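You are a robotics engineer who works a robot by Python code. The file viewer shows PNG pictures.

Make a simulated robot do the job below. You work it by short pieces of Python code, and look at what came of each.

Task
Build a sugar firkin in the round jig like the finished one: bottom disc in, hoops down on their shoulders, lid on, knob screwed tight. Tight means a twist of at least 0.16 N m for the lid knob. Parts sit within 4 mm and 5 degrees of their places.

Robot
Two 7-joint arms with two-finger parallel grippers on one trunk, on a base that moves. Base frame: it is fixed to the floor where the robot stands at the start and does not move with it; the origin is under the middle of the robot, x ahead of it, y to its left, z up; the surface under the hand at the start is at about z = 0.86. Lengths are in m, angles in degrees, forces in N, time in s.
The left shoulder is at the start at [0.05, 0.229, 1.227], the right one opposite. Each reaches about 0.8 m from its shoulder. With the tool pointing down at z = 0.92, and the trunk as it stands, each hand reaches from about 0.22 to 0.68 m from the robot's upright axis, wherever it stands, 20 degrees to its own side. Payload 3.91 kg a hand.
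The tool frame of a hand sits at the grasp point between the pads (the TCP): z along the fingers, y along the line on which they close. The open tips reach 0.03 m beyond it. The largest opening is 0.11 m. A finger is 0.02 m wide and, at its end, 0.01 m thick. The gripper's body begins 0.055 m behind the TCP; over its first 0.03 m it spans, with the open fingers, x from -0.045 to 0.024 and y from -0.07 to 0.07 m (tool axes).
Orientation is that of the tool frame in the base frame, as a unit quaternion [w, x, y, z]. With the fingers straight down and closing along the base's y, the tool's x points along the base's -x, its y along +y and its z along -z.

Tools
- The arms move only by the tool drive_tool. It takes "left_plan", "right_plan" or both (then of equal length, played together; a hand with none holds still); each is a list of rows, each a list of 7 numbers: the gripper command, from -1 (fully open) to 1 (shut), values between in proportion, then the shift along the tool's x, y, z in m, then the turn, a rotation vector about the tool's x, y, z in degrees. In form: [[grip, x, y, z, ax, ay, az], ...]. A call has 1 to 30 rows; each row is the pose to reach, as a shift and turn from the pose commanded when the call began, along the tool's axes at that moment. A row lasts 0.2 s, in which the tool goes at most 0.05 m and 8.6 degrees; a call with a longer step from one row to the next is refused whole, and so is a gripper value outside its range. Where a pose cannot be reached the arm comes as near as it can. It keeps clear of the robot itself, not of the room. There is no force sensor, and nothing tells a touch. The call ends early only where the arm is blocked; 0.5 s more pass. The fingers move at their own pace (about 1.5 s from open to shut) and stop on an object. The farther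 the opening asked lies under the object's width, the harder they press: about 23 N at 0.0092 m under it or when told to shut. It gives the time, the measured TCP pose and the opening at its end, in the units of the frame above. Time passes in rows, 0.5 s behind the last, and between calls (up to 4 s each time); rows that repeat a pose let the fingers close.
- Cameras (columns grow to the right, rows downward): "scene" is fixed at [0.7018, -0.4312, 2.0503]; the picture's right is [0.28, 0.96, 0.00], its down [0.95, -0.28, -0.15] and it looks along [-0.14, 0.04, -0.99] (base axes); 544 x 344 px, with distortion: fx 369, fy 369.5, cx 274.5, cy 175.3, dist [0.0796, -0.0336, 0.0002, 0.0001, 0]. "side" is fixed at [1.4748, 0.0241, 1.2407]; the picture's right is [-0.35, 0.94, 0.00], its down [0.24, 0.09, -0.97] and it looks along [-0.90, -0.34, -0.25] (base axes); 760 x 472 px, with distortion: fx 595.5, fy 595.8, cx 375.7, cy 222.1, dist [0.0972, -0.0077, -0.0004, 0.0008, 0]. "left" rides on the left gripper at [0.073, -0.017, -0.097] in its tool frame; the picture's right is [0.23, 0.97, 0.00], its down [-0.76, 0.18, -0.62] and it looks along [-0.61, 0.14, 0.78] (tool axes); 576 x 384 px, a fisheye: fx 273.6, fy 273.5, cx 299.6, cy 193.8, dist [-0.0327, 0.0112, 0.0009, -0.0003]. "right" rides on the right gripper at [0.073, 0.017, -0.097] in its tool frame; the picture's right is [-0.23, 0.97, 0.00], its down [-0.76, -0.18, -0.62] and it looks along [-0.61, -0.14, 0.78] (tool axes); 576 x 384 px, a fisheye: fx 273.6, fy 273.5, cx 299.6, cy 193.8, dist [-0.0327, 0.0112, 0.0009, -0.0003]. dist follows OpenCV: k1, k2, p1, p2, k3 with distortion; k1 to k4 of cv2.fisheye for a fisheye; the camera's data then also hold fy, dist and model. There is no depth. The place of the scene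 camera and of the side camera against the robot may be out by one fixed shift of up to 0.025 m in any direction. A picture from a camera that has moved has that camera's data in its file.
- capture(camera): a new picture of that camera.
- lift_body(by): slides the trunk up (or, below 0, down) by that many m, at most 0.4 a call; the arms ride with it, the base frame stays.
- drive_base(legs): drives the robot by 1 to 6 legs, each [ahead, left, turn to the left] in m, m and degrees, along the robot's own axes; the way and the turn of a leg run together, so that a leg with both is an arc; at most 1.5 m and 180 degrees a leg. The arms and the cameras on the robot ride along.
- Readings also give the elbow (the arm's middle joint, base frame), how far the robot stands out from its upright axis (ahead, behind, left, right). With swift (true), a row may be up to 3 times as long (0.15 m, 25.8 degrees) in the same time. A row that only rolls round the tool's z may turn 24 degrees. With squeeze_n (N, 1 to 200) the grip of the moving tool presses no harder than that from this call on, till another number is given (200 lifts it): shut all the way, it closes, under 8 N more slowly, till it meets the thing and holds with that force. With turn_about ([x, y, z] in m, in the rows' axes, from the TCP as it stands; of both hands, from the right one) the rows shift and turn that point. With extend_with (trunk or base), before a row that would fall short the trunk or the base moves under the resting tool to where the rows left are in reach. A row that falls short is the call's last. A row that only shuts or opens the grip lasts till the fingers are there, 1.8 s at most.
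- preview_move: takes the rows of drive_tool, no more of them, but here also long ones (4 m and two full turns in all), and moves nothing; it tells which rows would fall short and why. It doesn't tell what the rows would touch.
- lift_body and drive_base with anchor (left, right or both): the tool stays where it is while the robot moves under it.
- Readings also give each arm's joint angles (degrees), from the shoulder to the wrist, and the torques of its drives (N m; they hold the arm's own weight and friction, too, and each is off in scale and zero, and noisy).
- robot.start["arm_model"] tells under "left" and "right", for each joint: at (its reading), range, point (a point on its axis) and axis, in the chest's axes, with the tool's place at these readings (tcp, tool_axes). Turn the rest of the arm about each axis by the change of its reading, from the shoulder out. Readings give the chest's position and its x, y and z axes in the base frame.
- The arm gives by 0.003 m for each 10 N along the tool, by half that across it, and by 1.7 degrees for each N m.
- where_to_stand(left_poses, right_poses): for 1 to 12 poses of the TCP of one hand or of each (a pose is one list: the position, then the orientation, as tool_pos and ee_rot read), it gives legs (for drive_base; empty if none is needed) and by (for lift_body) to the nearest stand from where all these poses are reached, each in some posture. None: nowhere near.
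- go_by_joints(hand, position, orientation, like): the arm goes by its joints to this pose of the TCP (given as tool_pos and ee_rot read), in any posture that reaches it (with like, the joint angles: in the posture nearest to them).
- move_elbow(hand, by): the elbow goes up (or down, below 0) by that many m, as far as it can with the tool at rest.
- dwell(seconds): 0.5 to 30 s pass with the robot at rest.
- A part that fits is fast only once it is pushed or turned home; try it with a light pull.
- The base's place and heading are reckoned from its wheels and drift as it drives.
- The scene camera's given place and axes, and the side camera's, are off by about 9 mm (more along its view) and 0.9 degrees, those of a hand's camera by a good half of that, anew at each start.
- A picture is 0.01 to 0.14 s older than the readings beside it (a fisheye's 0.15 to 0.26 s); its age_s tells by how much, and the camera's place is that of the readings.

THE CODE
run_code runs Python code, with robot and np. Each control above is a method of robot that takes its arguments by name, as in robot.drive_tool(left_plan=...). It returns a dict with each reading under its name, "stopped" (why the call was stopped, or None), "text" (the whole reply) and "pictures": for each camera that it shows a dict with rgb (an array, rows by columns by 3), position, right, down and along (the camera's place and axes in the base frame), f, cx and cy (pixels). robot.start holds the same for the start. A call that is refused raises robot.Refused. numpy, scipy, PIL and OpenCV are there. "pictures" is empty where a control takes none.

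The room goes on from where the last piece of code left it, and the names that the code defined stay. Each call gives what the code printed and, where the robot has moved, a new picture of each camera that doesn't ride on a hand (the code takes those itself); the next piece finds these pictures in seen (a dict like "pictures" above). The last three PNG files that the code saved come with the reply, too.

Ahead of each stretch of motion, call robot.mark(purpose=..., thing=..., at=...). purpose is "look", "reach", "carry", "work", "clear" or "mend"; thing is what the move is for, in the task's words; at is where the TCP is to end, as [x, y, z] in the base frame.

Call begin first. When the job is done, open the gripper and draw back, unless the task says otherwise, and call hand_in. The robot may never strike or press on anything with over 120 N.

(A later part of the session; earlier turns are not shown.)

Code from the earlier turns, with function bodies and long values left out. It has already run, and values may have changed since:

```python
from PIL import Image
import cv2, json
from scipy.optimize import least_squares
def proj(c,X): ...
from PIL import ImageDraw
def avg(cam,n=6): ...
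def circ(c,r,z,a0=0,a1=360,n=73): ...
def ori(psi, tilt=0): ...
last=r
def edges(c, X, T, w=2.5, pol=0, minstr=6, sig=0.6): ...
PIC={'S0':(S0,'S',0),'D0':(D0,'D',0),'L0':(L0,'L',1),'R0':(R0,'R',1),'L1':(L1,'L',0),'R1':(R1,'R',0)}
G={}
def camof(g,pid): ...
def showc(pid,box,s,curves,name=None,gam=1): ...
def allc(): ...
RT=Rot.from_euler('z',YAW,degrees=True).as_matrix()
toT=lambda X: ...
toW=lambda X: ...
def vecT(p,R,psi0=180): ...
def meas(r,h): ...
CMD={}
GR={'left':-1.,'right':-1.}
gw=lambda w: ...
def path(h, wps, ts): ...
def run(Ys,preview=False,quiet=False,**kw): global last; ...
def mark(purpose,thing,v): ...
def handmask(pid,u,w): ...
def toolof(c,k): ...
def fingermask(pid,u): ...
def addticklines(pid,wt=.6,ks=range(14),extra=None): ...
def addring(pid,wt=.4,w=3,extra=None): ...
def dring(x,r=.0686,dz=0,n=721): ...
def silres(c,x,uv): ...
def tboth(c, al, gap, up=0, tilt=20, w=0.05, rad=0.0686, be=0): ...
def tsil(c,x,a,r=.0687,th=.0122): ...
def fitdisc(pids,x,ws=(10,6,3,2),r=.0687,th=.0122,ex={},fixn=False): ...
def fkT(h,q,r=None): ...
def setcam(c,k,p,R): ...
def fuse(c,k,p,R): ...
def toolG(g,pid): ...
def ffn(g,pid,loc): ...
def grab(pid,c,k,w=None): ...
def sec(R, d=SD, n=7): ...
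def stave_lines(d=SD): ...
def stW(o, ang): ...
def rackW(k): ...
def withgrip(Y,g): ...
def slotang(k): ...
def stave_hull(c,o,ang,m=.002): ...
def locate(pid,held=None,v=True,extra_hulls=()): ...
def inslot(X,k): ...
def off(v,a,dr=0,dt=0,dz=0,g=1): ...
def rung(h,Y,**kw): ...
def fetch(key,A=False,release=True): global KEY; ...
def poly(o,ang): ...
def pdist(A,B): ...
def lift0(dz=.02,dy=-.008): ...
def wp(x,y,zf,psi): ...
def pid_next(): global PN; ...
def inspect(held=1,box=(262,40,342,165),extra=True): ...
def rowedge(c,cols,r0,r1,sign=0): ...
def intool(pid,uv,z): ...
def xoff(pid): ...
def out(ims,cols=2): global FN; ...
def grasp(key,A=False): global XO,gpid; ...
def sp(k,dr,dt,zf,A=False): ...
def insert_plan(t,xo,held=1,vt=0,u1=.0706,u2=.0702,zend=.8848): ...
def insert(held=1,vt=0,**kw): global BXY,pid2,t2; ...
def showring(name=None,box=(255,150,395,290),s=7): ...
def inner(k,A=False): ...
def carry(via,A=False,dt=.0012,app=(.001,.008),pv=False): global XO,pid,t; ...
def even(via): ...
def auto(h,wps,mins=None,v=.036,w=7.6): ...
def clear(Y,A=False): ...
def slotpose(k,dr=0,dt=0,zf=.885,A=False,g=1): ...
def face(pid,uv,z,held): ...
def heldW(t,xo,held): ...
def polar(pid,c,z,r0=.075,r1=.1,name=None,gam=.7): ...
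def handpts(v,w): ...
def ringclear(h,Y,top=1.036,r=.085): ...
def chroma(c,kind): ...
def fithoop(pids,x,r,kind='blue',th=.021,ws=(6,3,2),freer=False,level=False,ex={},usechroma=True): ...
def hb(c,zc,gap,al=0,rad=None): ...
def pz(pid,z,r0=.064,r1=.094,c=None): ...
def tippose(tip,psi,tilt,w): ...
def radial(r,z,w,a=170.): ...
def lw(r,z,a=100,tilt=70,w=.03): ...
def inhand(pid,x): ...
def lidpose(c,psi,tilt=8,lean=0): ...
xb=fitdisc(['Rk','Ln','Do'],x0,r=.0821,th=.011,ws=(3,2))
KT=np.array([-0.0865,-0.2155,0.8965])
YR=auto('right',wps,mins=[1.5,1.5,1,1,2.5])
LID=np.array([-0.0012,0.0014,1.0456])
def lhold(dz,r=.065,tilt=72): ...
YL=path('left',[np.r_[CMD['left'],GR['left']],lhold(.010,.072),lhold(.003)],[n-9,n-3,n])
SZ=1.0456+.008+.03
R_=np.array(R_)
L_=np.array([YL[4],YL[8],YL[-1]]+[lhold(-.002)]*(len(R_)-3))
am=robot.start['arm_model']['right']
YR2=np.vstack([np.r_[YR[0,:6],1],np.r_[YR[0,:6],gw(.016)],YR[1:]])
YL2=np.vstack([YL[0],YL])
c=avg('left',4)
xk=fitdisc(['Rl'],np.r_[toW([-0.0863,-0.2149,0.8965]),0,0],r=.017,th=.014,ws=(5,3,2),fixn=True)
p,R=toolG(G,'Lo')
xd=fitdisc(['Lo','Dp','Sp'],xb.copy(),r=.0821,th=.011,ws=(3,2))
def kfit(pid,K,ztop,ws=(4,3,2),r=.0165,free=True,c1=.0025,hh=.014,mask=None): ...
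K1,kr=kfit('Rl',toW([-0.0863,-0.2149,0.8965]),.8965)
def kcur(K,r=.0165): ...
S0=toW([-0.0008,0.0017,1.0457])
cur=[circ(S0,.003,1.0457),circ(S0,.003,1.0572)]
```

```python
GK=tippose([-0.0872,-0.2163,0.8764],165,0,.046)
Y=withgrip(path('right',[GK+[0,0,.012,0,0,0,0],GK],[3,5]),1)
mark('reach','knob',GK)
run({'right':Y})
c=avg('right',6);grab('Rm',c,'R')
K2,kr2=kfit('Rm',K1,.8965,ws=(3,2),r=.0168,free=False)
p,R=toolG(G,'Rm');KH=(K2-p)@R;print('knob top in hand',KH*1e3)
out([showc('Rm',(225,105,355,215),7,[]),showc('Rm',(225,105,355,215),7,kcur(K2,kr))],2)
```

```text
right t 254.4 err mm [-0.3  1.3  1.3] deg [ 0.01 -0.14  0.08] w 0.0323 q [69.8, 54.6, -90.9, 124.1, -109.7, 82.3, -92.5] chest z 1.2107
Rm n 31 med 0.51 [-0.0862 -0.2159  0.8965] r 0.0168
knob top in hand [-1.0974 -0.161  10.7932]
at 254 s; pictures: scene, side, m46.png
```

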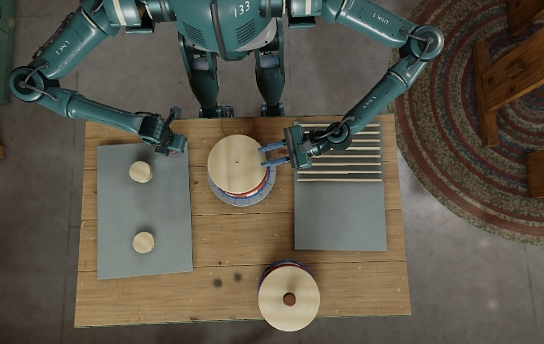

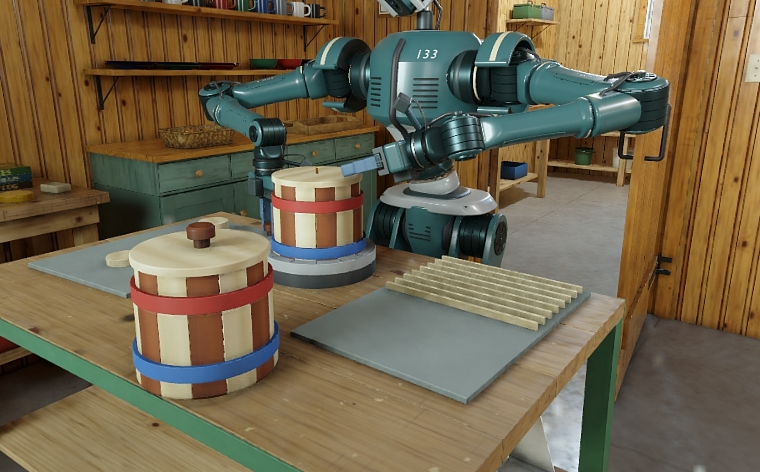

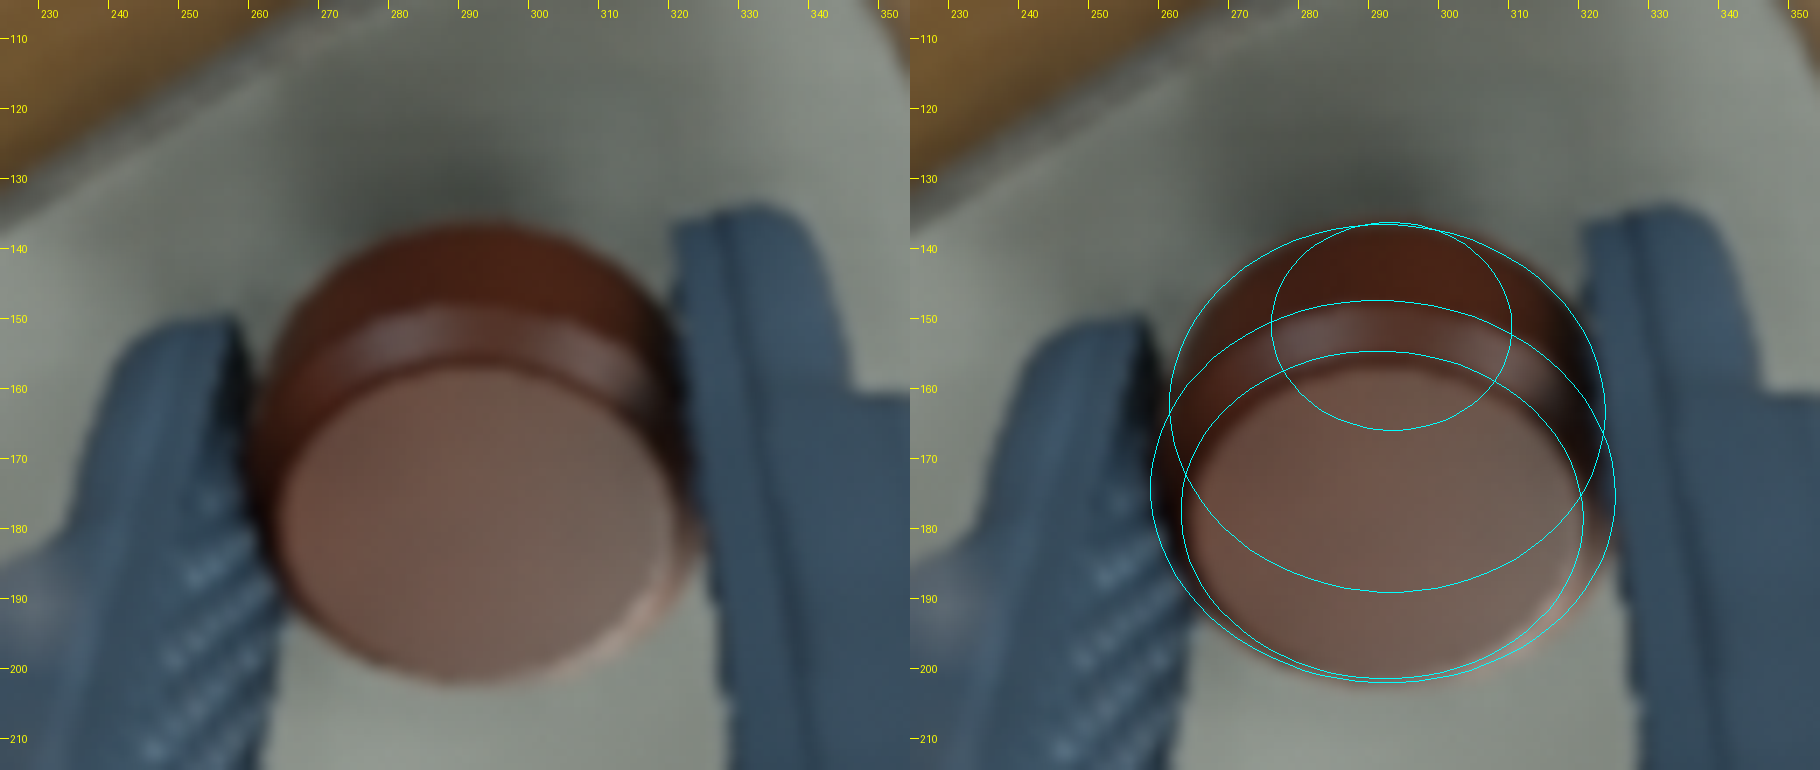

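```python
KH=np.array([-.0009,0.0001,.0108]);KB=KH+[0,0,.0282]
ST=np.array([-0.0011,0.0014,1.0457])
def kpose(b,psi,bias=np.array([.0007,.0004,.0003])): return np.r_[np.array(b)-ori(psi,0)@KB-bias,psi,0,0,1]
wps=[kpose([-0.086,-0.212,0.93],170),kpose([-0.068,-0.165,1.05],198),kpose([-0.02,-0.045,1.082],230),kpose(ST+[0,0,.0175],240)]
YR=auto('right',wps,mins=[2,2,2,3.5])
n=len(YR);YL=path('left',[np.r_[CMD['left'],GR['left']],lhold(-.002)],[n-4,n])
print(np.round(YR,3),ringclear('right',YR,top=1.047))
run({'left':YL,'right':YR},preview=True)
```

```text
[[ -0.087  -0.215   0.931 166.573   0.      0.      1.   ]
 [ -0.088  -0.213   0.967 169.758   0.      0.      1.   ]
 [ -0.086  -0.207   1.001 174.767   0.      0.      1.   ]
 [ -0.082  -0.195   1.038 182.315   0.      0.      1.   ]
 [ -0.076  -0.181   1.069 190.383   0.      0.      1.   ]
 [ -0.069  -0.165   1.089 198.28    0.      0.      1.   ]
 [ -0.06   -0.142   1.1   206.18    0.      0.      1.   ]
 [ -0.048  -0.113   1.11  214.249   0.      0.      1.   ]
 [ -0.035  -0.081   1.117 222.064   0.      0.      1.   ]
 [ -0.024  -0.054   1.12  228.293   0.      0.      1.   ]
 [ -0.017  -0.035   1.119 232.467   0.      0.      1.   ]
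 [ -0.01   -0.018   1.113 236.151   0.      0.      1.   ]
 [ -0.004  -0.005   1.106 238.89    0.      0.      1.   ]
 [ -0.002   0.      1.102 240.      0.      0.      1.   ]] [76 73 67 71 88 82 61 41 40 43 42 36 29 25]
left 14 steps 0.002 0.0
right 14 steps 0.039 8.1
every row is in reach
at 254 s; pictures: scene, side
```

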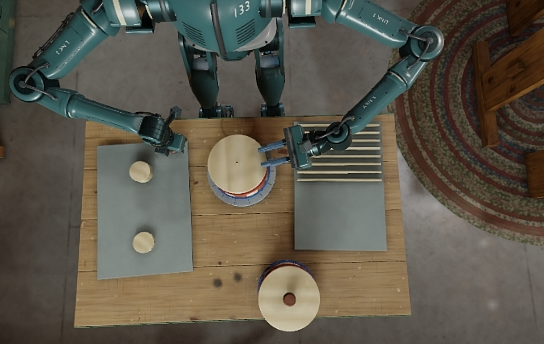

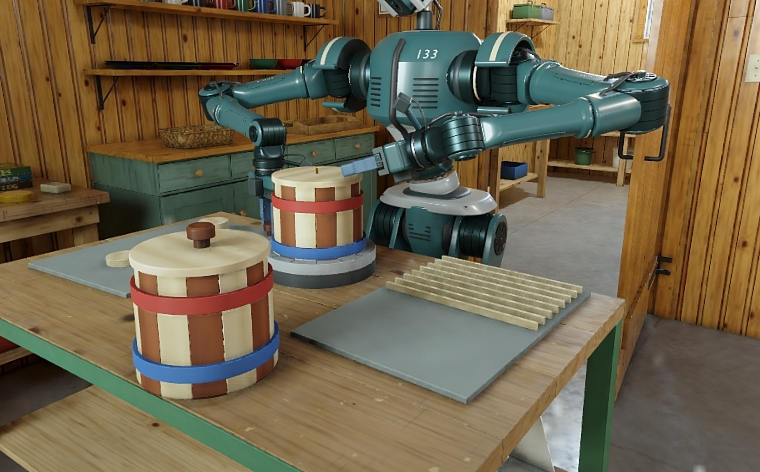

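```python
mark('carry','knob',kpose(ST+[0,0,.004],240))
run({'left':YL,'right':YR})
c=avg('right',6);grab('Rn',c,'R');c=avg('left',6);grab('Lp',c,'L');PIC['Dq']=(avg('side',8),'D',0);PIC['Sq']=(avg('scene',4),'S',0)
p,R=toolG(G,'Rn');print('right true-cmd',np.round((vecT(p,R,240)-CMD['right'])*[1e3,1e3,1e3,1,1,1],2));K3=p+R@KH;print('knob top',toT(K3))
xe=fitdisc(['Rn'],xb.copy(),r=.0821,th=.011,ws=(3,2),fixn=True);print('lid in Rn',toT(xe[:3]))
xf=fitdisc(['Lp'],xb.copy(),r=.0821,th=.011,ws=(3,2),fixn=True);print('lid in Lp',toT(xf[:3]))
S0=toW(ST);cur=kcur(K3,.0168)+[circ(S0,.003,1.0457),circ(S0,.003,1.0572)]
showc('Rn',(100,0,500,270),4,cur+[dring(xe,.0821)],name='a.png')
out([showc('Lp',(260,10,360,110),9,[]),showc('Lp',(260,10,360,110),9,cur),showc('Dq',(295,135,340,180),20,[]),showc('Dq',(295,135,340,180),20,cur)],2)
```

```text
left t 257.7 err mm [-0.3 -0.3  1.4] deg [ 0.58  0.33 -0.24] w 0.0303 q [76.7, 65.0, -90.7, 113.8, -28.9, 31.8, -79.0] chest z 1.2083
right t 257.7 err mm [-0.  -0.5 -2. ] deg [-0.31 -0.12  0.3 ] w 0.0323 q [95.6, 10.9, -82.0, 87.6, -85.1, 99.3, -160.7] chest z 1.2083
right true-cmd [ 0.21 -0.6  -1.38 -0.24 -0.16  0.3 ]
knob top [-0.0015  0.0004  1.0897]
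n 63 med 0.34446541070484543
lid in Rn [-0.0007  0.0007  1.0448]
n 56 med 0.1871433802056576
lid in Lp [-0.0006  0.0021  1.0456]
at 258 s; pictures: scene, side, a.png, m47.png
```

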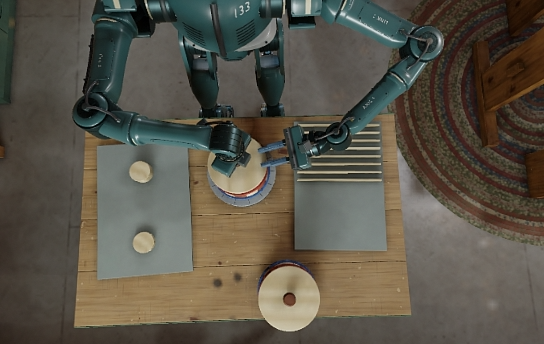

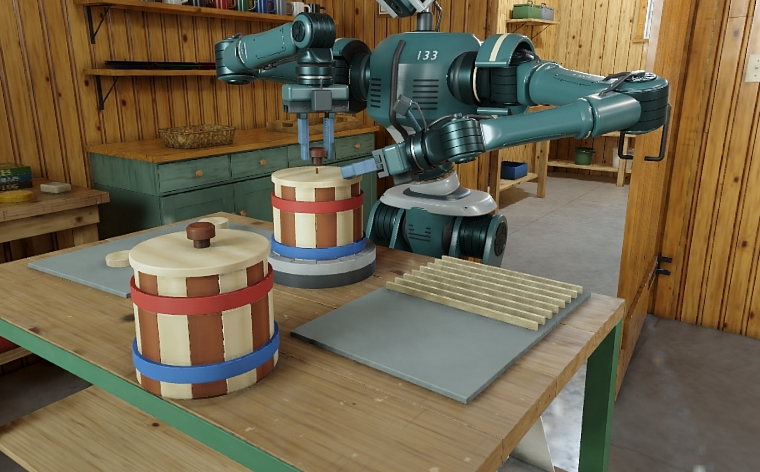

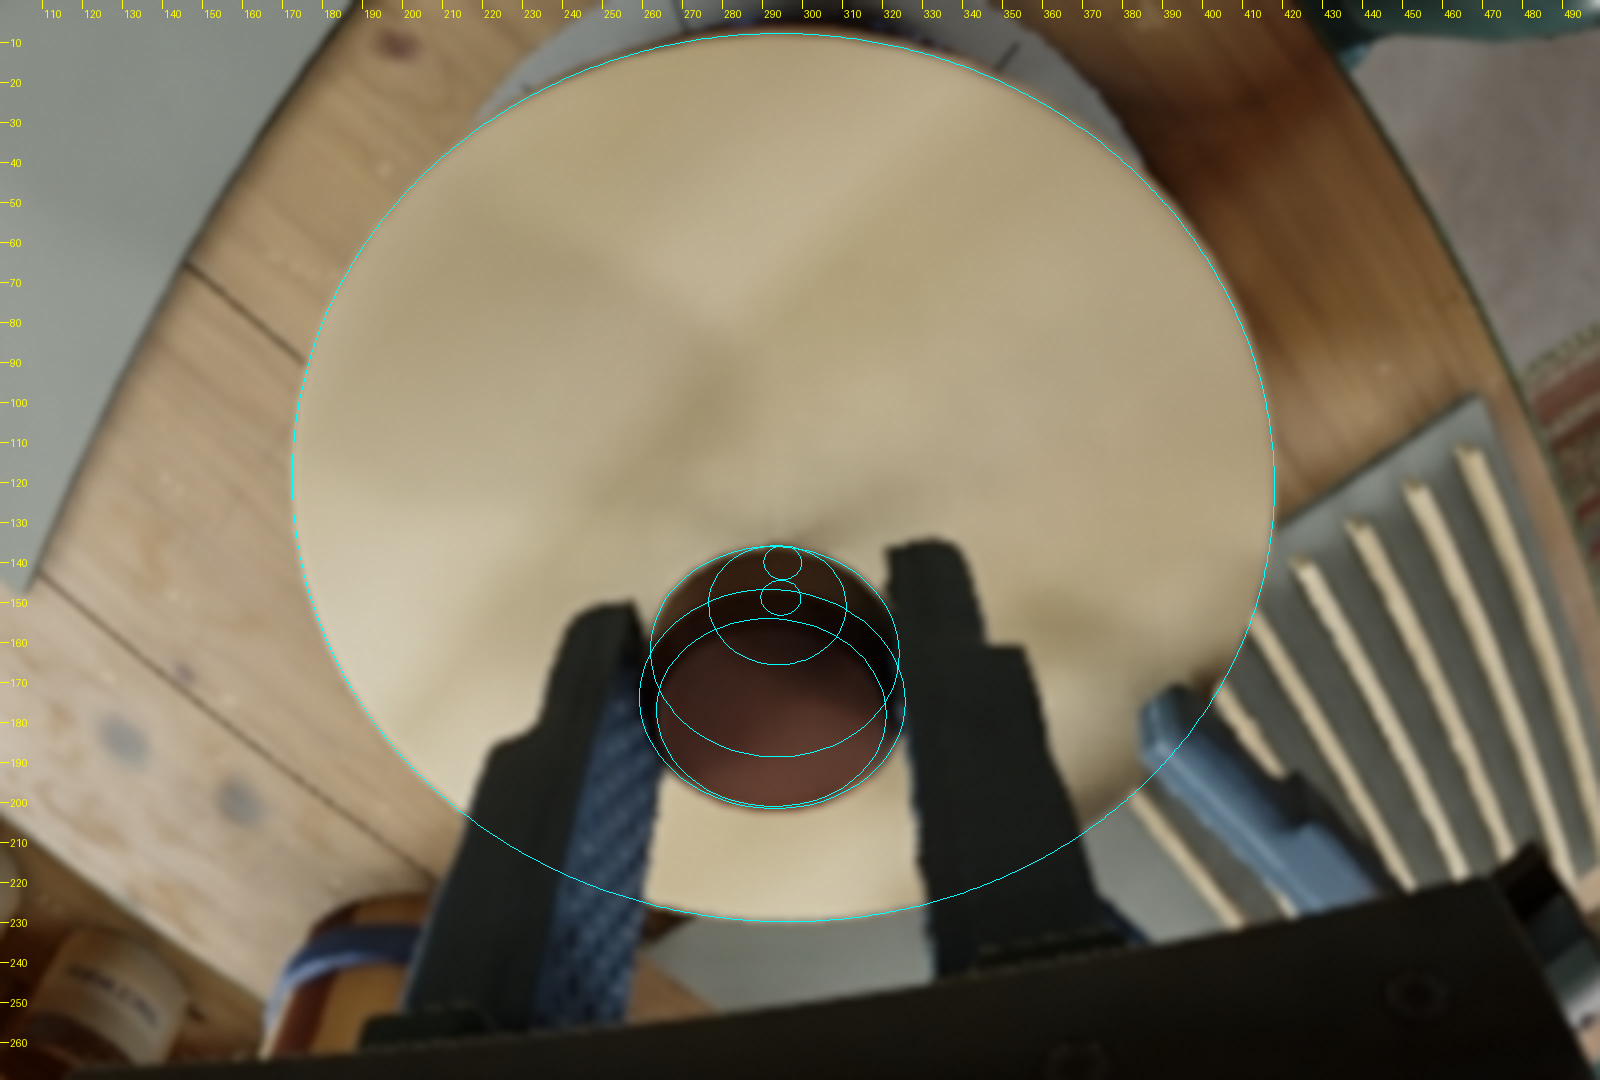

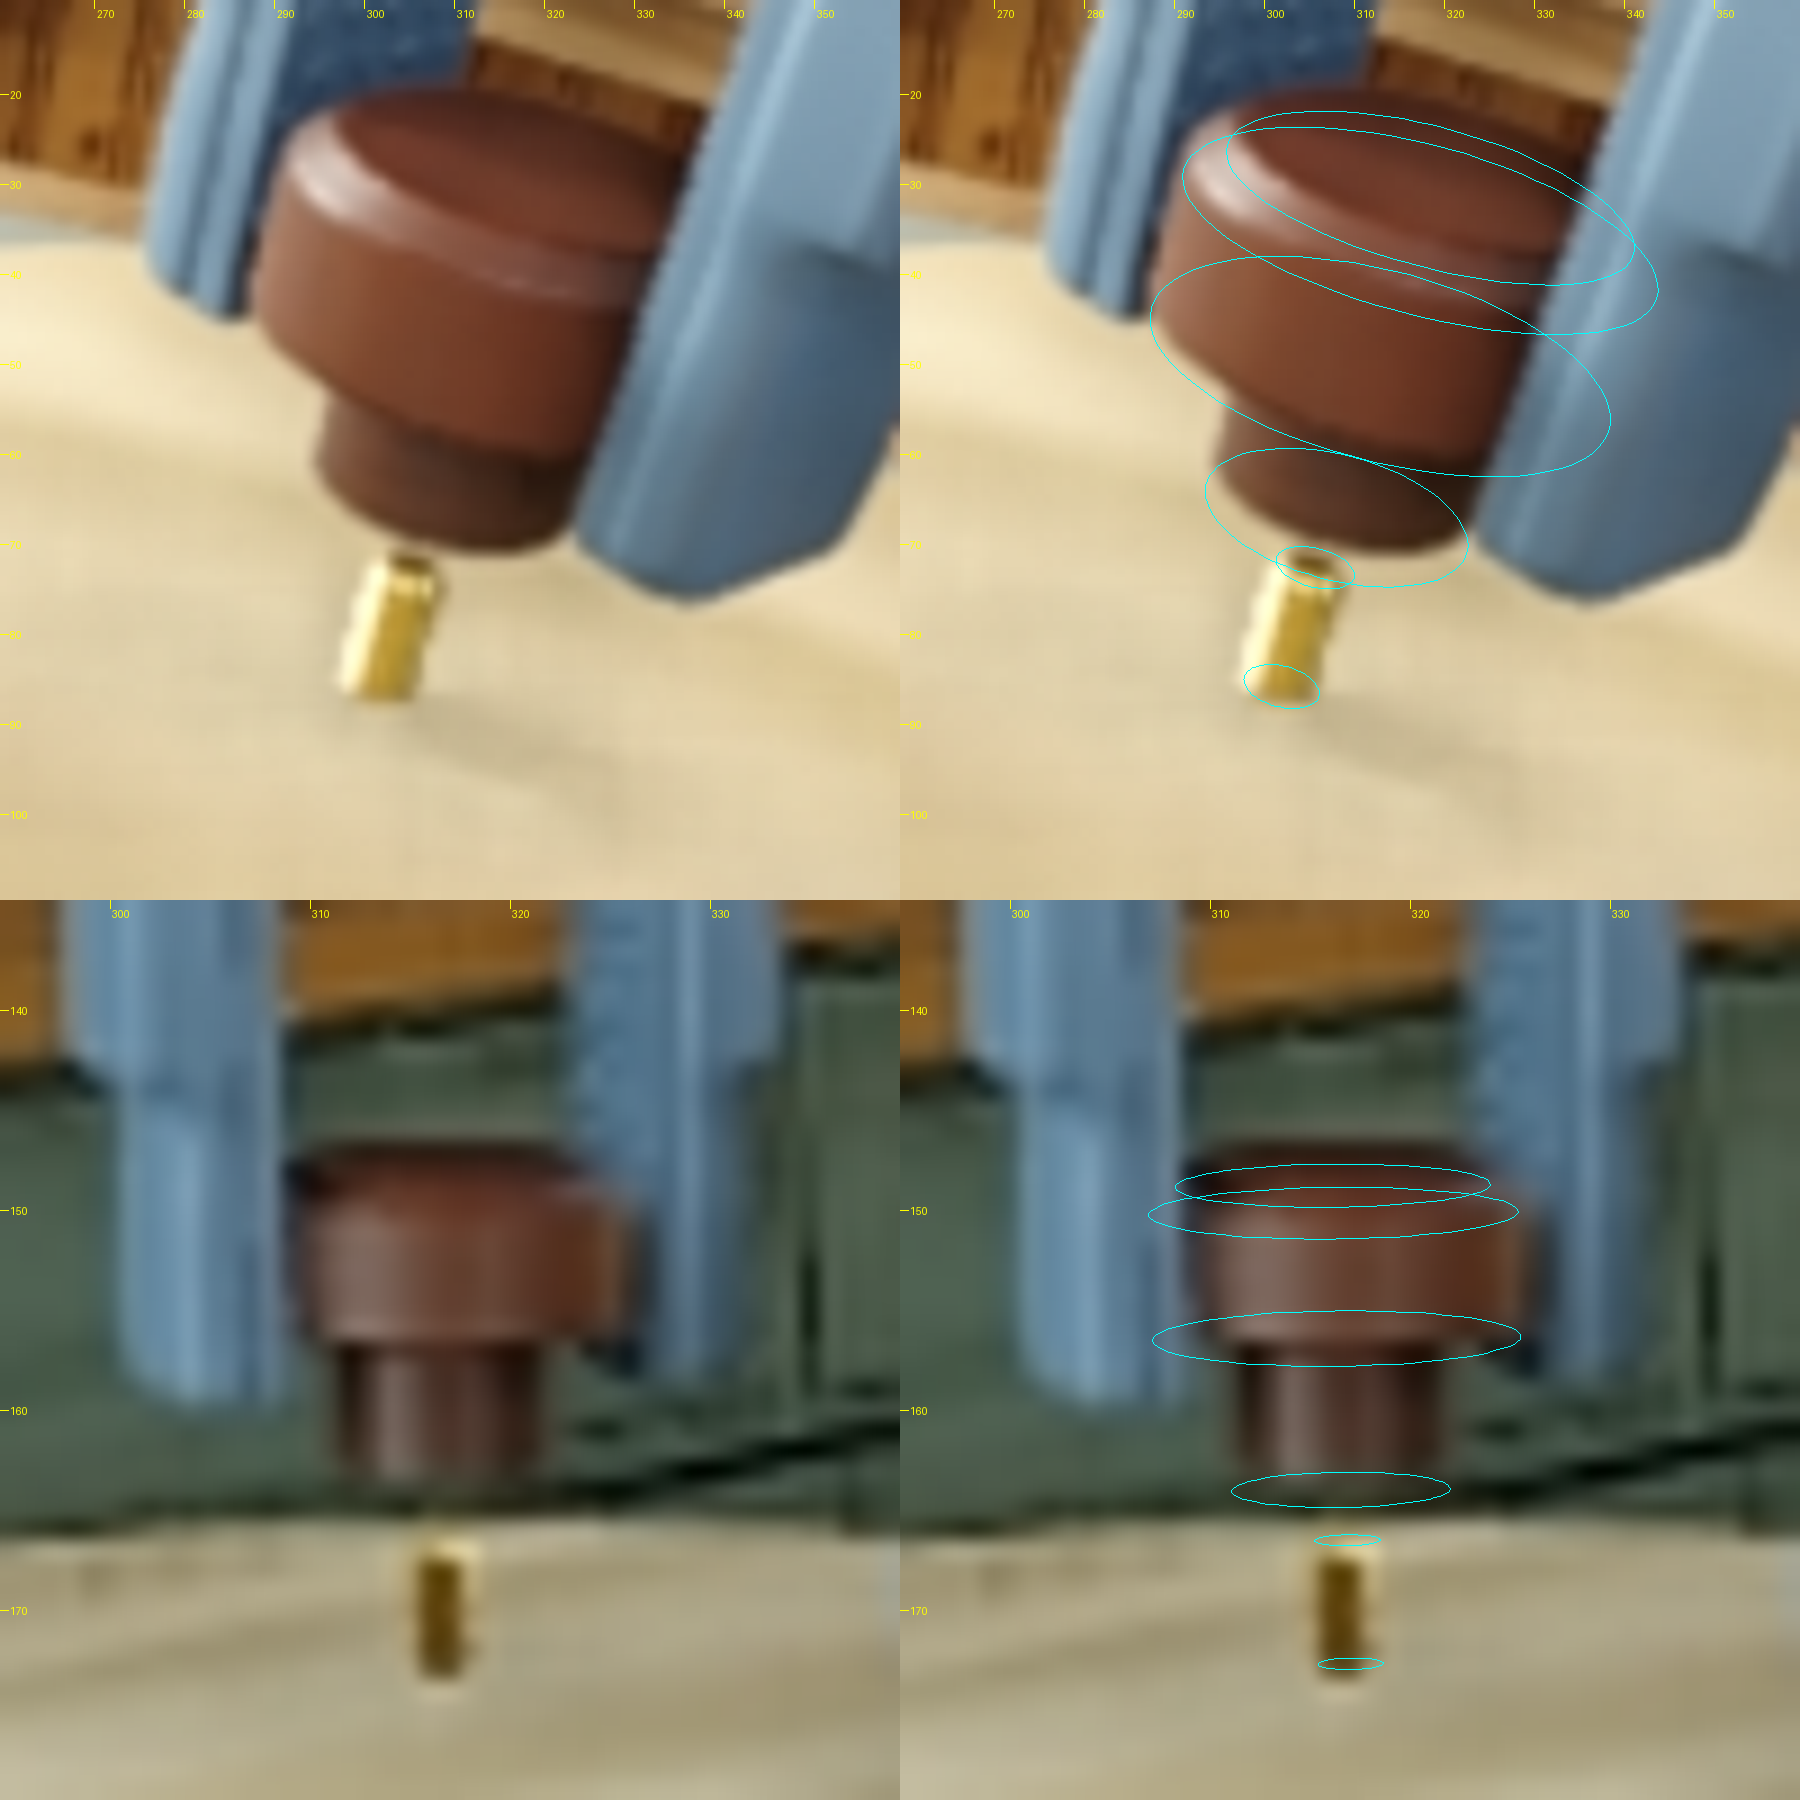

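```python
v=np.r_[CMD['right'],1];d=np.array([.0008,.0007,0,0,0,0,0])
Y=path('right',[v+d+[0,0,-.004,0,0,0,0],v+d+[0,0,-.011,0,0,0,0]],[2,5])
run({'right':Y})
def kview(tag,show=True):
    c=avg('right',4);grab('R'+tag,c,'R');c=avg('left',6);grab('L'+tag,c,'L');PIC['D'+tag]=(avg('side',8),'D',0)
    p,R=toolG(G,'R'+tag);print('right true-cmd',np.round((vecT(p,R,CMD['right'][3])-CMD['right'])*[1e3,1e3,1e3,1,1,1],2),'knob top',toT(p+R@KH))
    print([ (k,last[k]) for k in last if 'torq' in k])
    cur=kcur(toW(ST+[.0004,.0003,.0282]),.0168)
    if show: out([showc('L'+tag,(260,10,360,110),9,[]),showc('L'+tag,(260,10,360,110),9,cur),showc('D'+tag,(295,140,340,185),20,[]),showc('D'+tag,(295,140,340,185),20,cur)],2)
kview('k1')
```

```text
right t 259.2 err mm [0.  0.6 2.2] deg [ 0.1   0.06 -0.15] w 0.0323 q [94.8, 10.5, -82.4, 86.9, -85.5, 98.8, -161.4] chest z 1.2084
right true-cmd [ 0.45  0.71  2.17  0.1   0.04 -0.14] knob top [-0.0006  0.0024  1.0823]
[('left_joint torques', [7.94, 1.37, 4.8, 0.78, 0.13, 0.06, -0.11]), ('right_joint torques', [12.85, 0.47, 5.6, 0.28, -0.37, -0.26, 0.01])]
at 259 s; pictures: scene, side, m48.png
```

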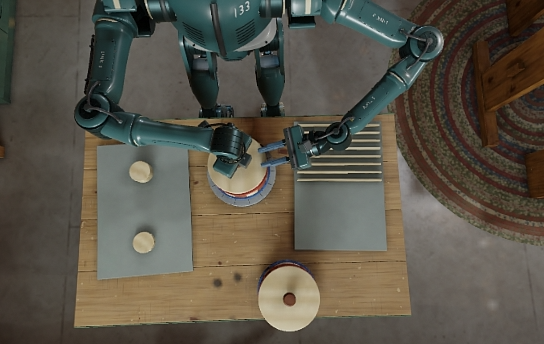

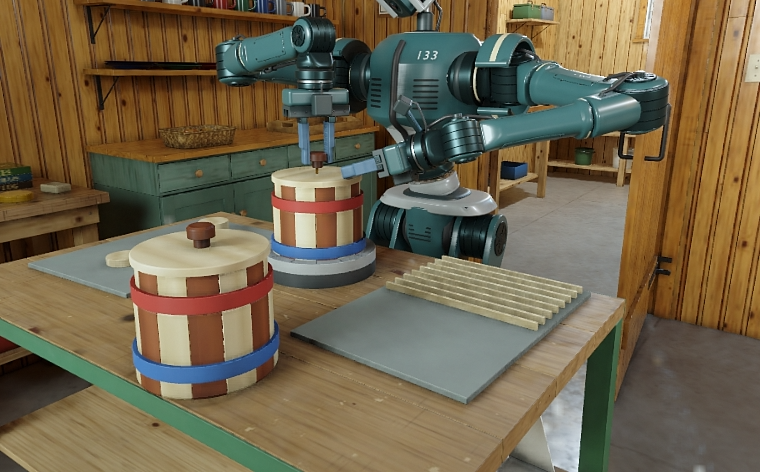

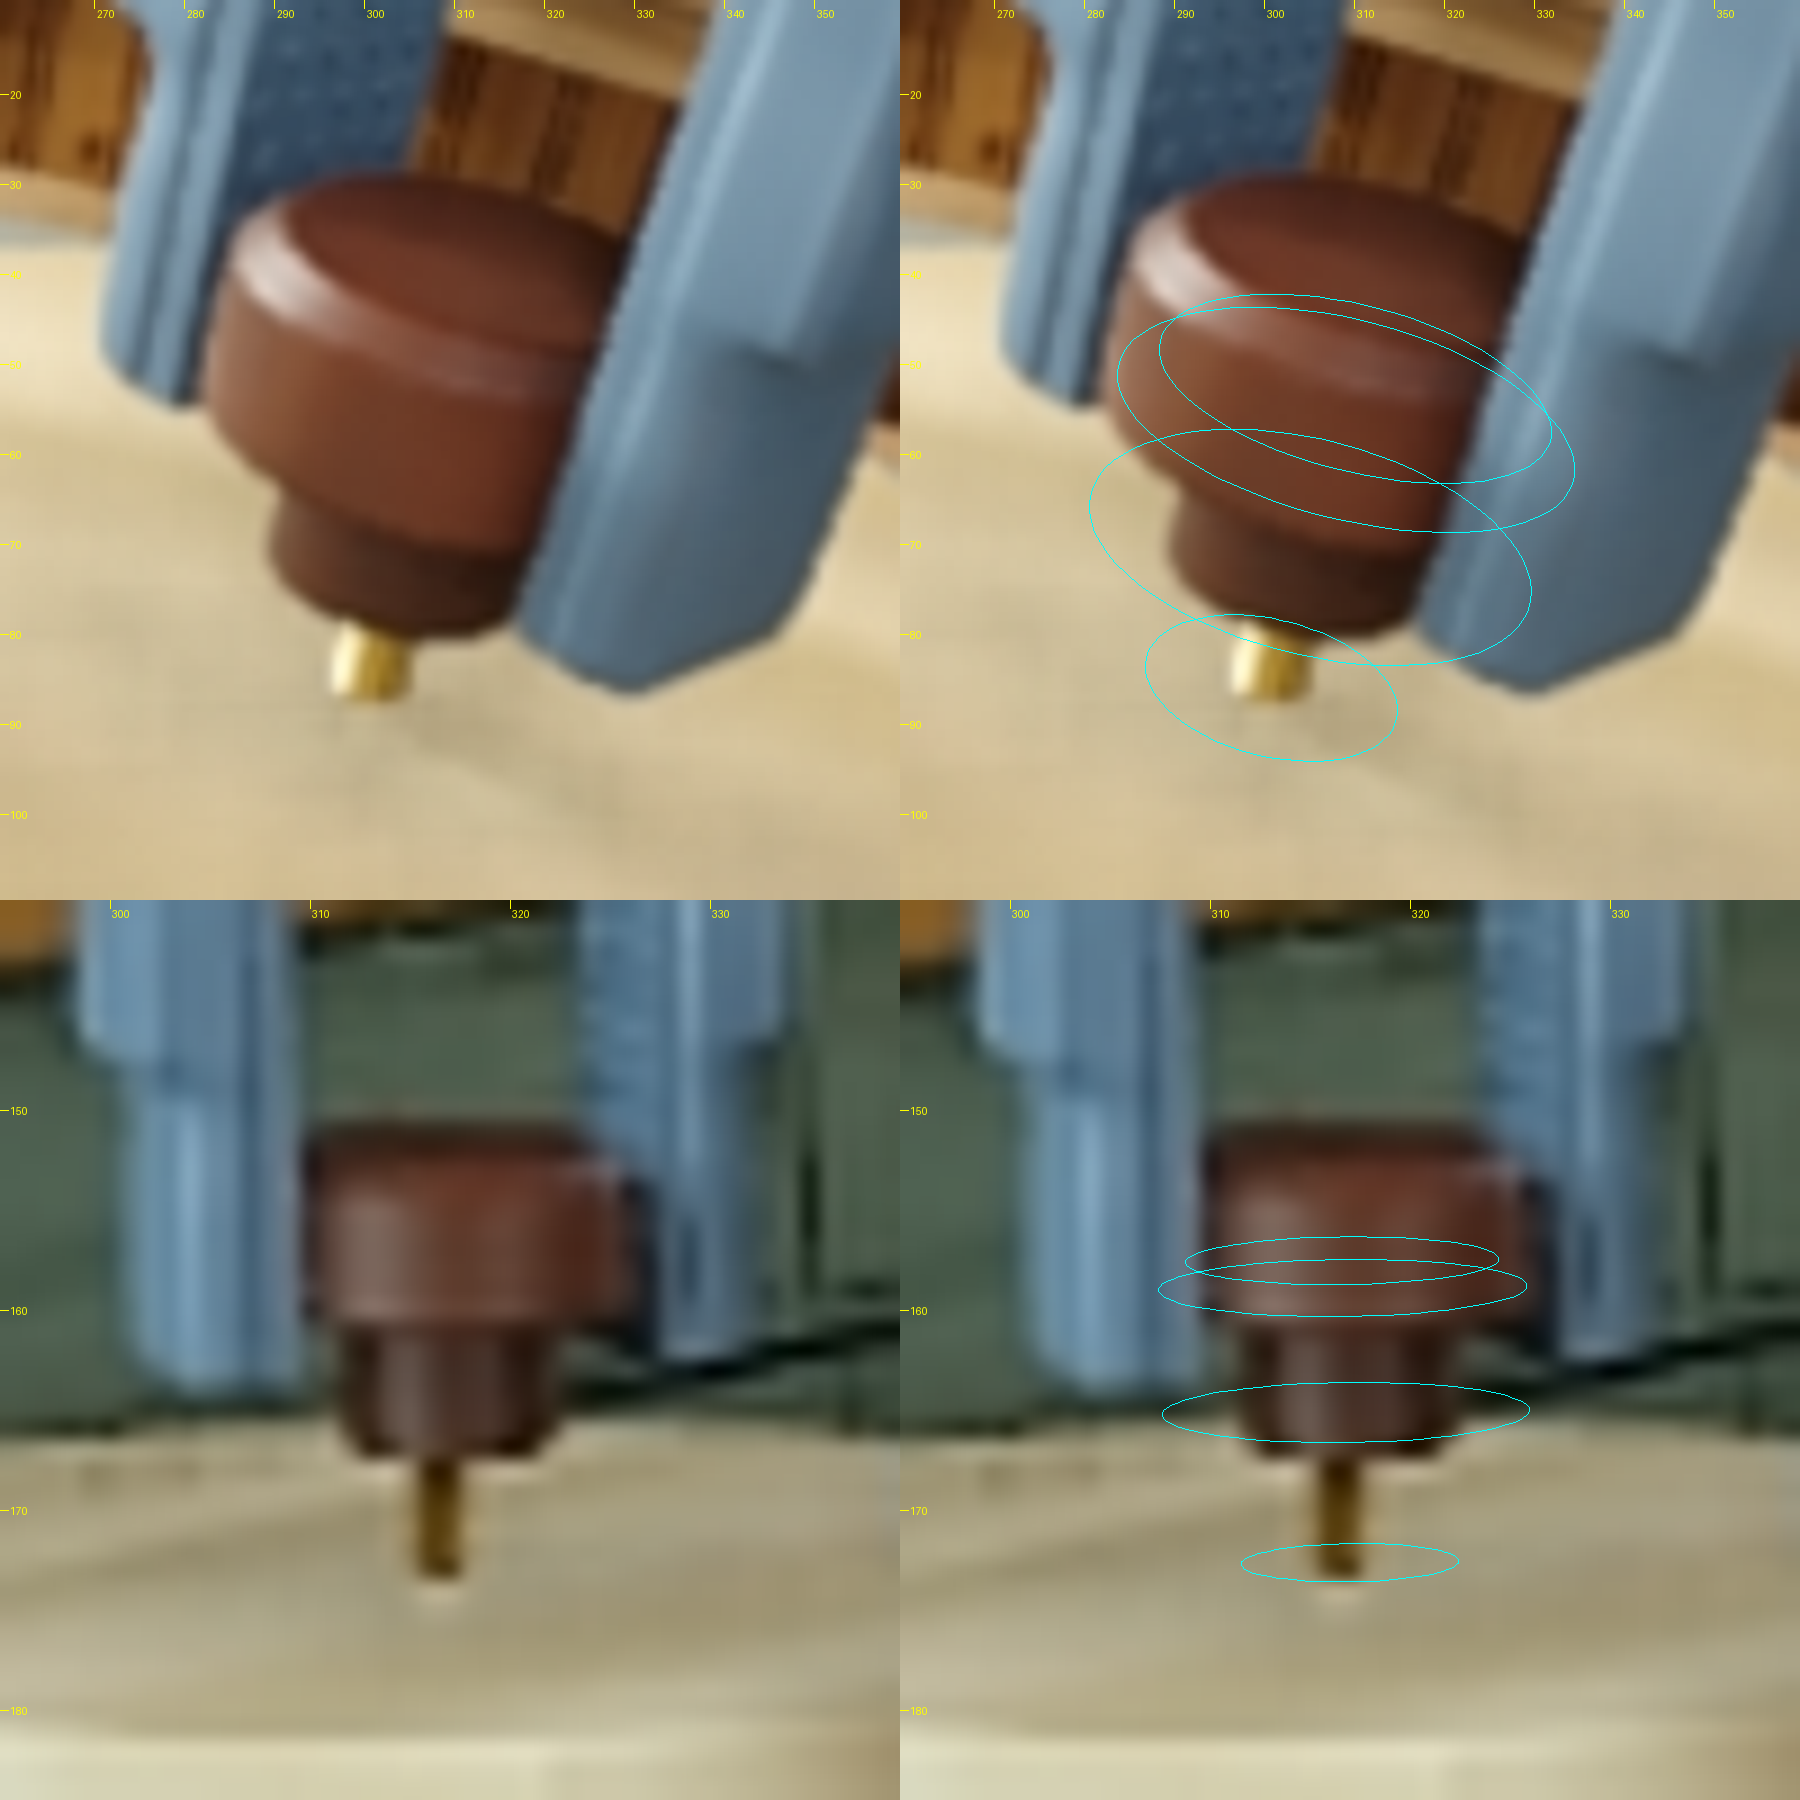

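```python
EC=np.array([-.0008,0,0])
def screw(angs,dzs,**kw):
    global last
    rows=[[1.,0,0,float(dz),0,0,float(a)] for a,dz in zip(angs,dzs)]
    r=robot.drive_tool(right_plan=rows,turn_about=[float(e) for e in EC],**kw);last=r
    v=CMD['right'].copy();c=v[:3]+ori(v[3],0)@EC;v[3]-=angs[-1];v[:3]=c-ori(v[3],0)@EC-[0,0,dzs[-1]];CMD['right']=v
    e=meas(r,'right')-v
    print('t',r['time_s'],r['stopped'],'cmd',np.round(v,4),'err',np.round(e[:3]*1e3,1),np.round(e[3:],2),'w',r['right_width'],'q',r['right_joint angles'],'tq',r['right_joint torques'])
    return r
mark('work','knob',CMD['right'])
angs=np.array([6,16,28,42,56,70,84,98,110,120.])
try: screw(angs,angs*0)
except robot.Refused as ex:
    print('refused',ex)
    angs=np.linspace(8,120,15);screw(angs,angs/120*.001)
kview('k2')
```

```text
t 261.6 None cmd [ -0.0014   0.0023   1.0909 120.       0.       0.    ] err [ 0.4 -0.2  3.6] [ 0.12 -0.43 -0.19] w 0.0323 q [97.0, 10.4, -85.9, 86.9, -83.7, 96.0, -41.6] tq [13.09, -0.91, 5.85, 0.47, 0.06, -0.37, 0.0]
right true-cmd [ 1.41 -0.08  3.47  0.17 -0.47 -0.1 ] knob top [0.0006 0.0014 1.0836]
[('left_joint torques', [8.03, 1.51, 4.56, 0.78, 0.1, 0.05, -0.09]), ('right_joint torques', [13.09, -0.91, 5.85, 0.47, 0.06, -0.37, 0.0])]
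at 262 s; pictures: scene, side, m49.png
```

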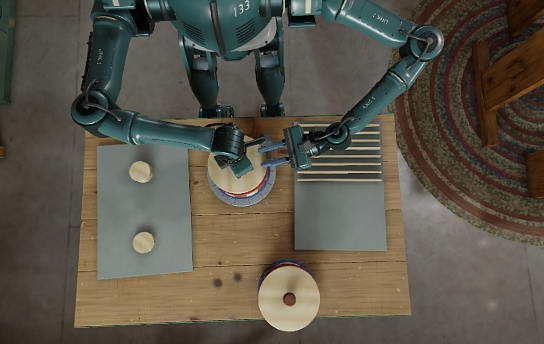

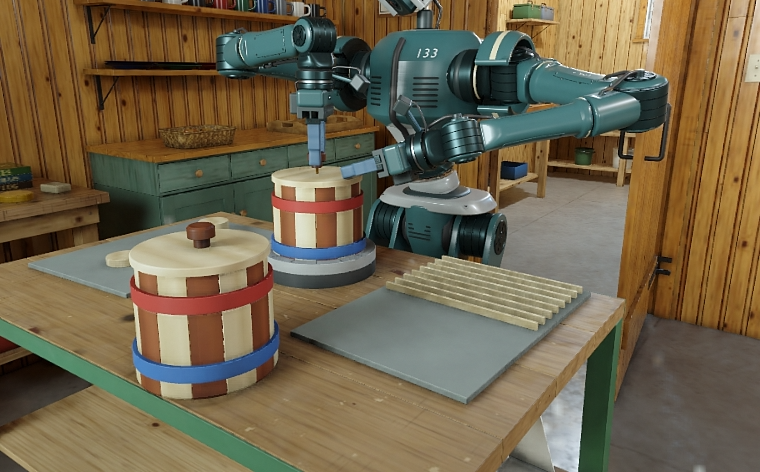

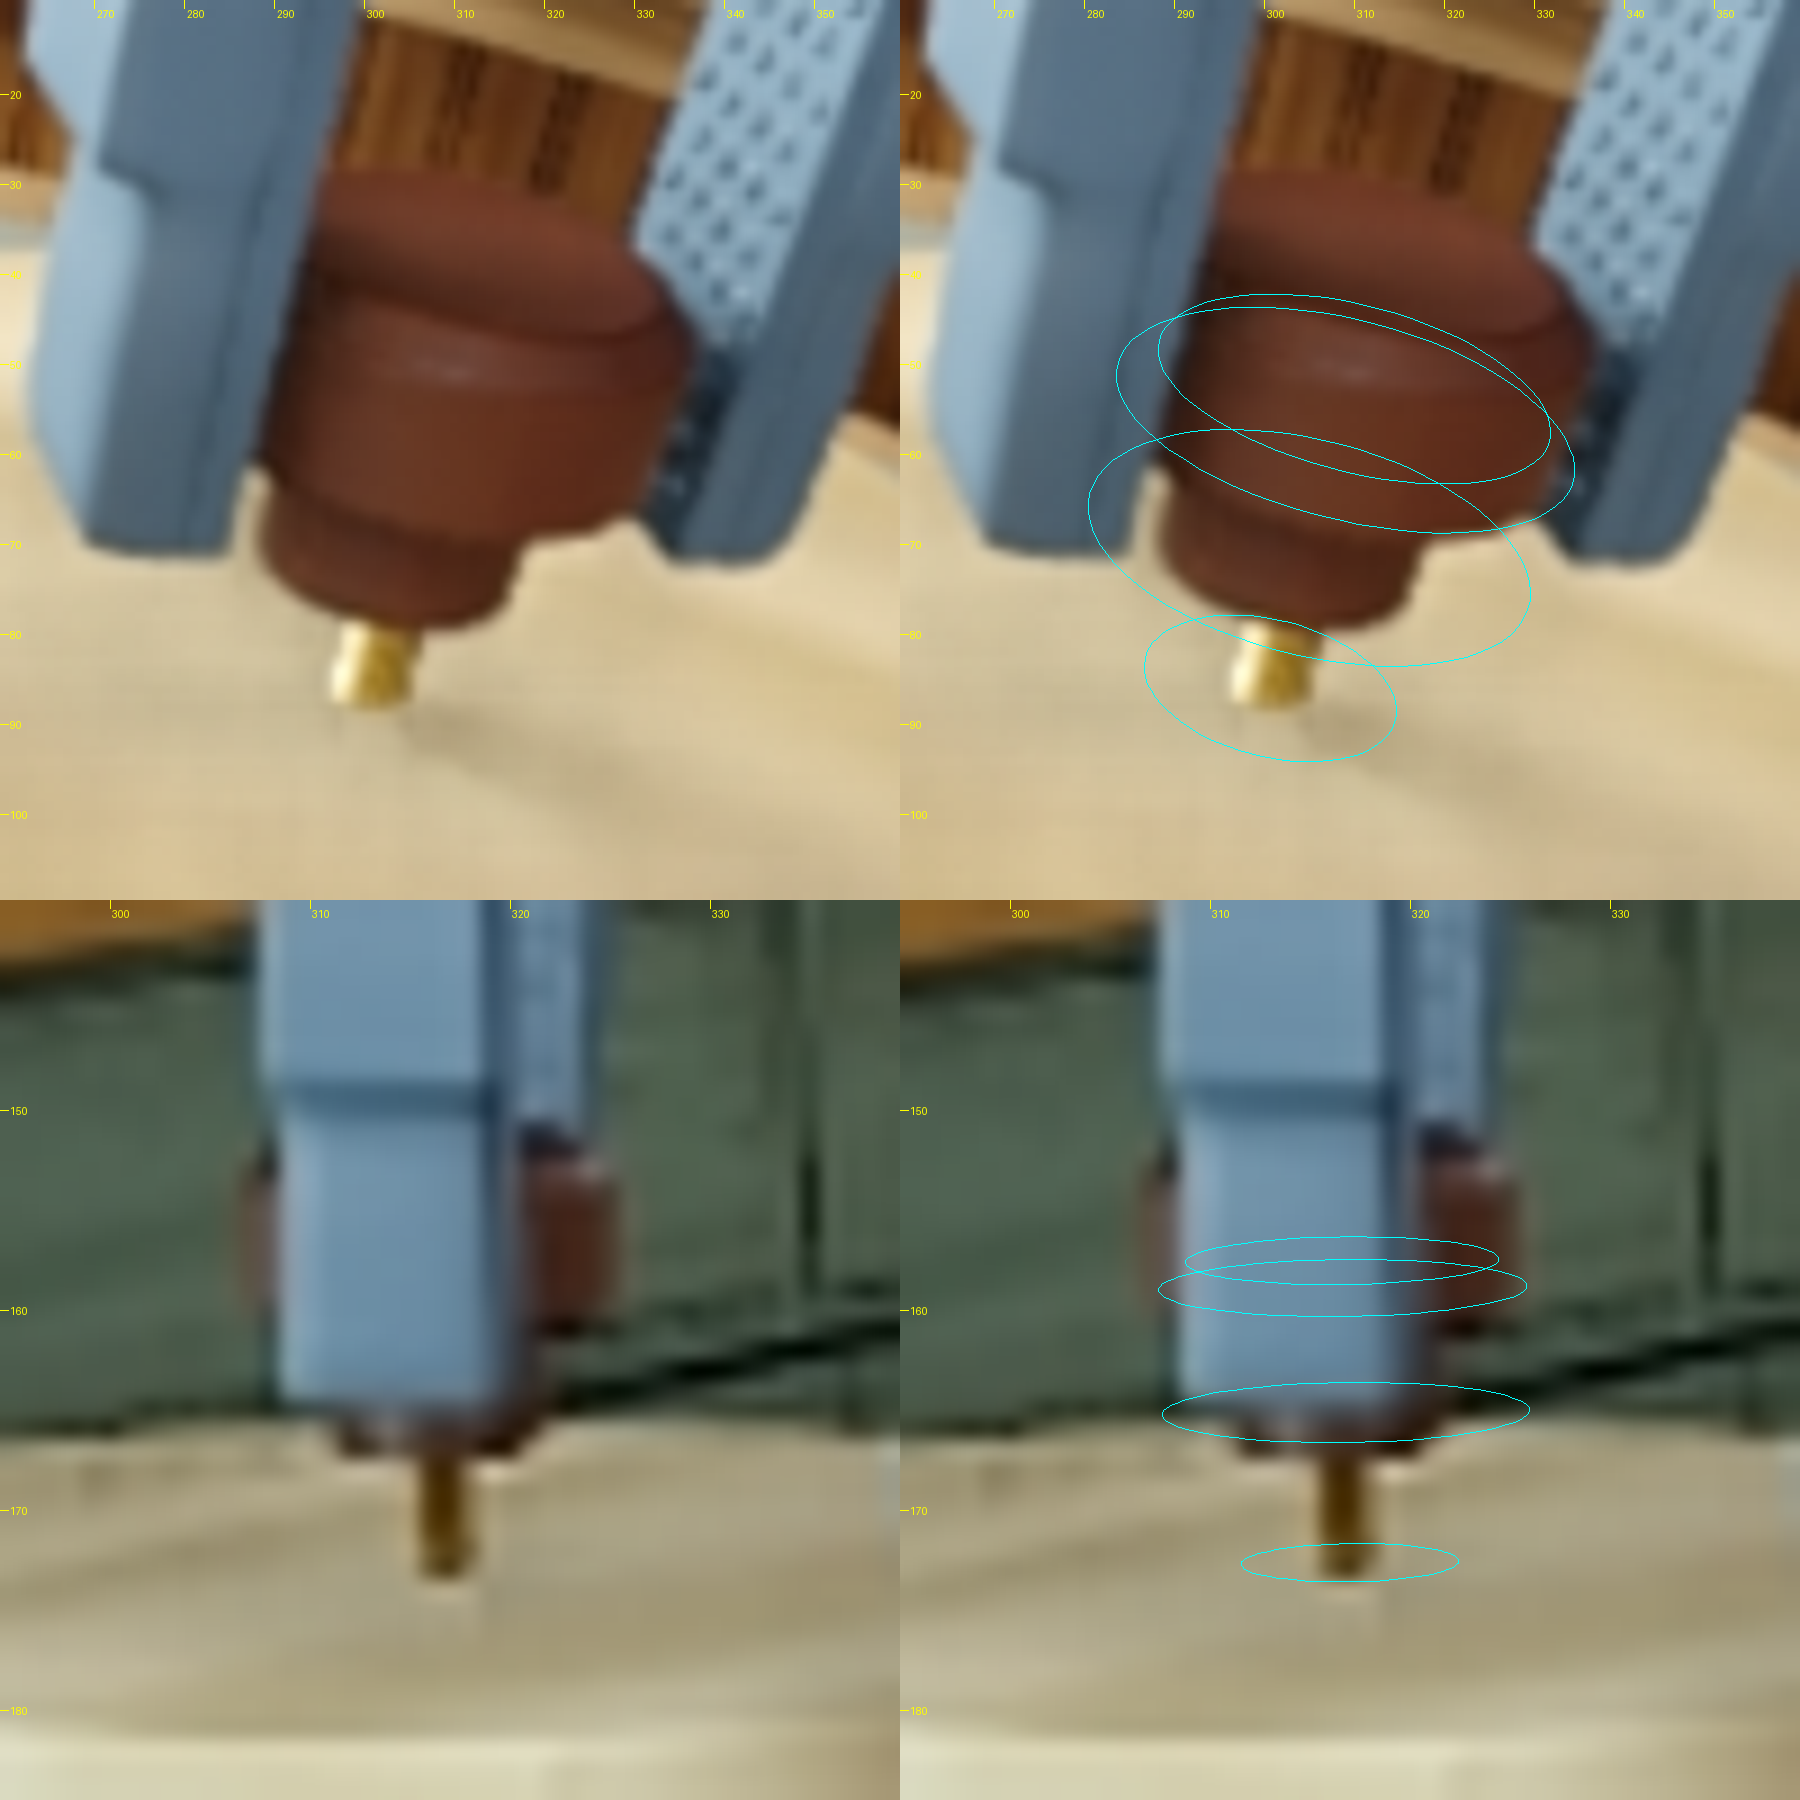

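```python
PIC['Dk0']=PIC['Dq']
def strip(pid,C,z0,z1,hw=.022,res=.00005):
    # vertical plane through C facing the camera
    c=camof(G,pid);d=C-c['position'];d[2]=0;d/=np.linalg.norm(d);e=np.array([d[1],-d[0],0])
    s=np.arange(-hw,hw,res);z=np.arange(z1,z0,-res);X=np.r_[C[:2],0]+s[None,:,None]*e+z[:,None,None]*np.array([0,0,1.])
    u=proj(c,X.reshape(-1,3)).reshape(len(z),len(s),2).astype(np.float32);im=cv2.remap(c['rgb'],u[...,0],u[...,1],cv2.INTER_CUBIC)
    return im,s,z,(e@RT)[:2]
def stripim(pid,C,z0=1.04,z1=1.095,hw=.022,res=.00007):
    im,s,z,e=strip(pid,C,z0,z1,hw,res);I=Image.fromarray(im);d=ImageDraw.Draw(I)
    for k in range(-20,21):
        x=(k*1e-3+hw)/res
        for y in range(0,I.size[1],110): d.line([x,y,x,y+(12 if k%5==0 else 5)],fill='cyan' if k else 'red')
    for zz in np.arange(np.ceil(z0*200)/200,z1,.005):
        y=(z1-zz)/res;d.line([0,y,15,y],fill='yellow');d.text((17,y-5),'%.3f'%zz,fill='yellow')
    d.text((60,15),pid+' e=%.2f,%.2f'%tuple(e),fill='white');return I
C=toW(ST)
out([stripim(p,C) for p in('Lp','Lk1','Lk2','Dq','Dk1','Dk2')],3)
```

```text
at 262 s; pictures: m50.png
```

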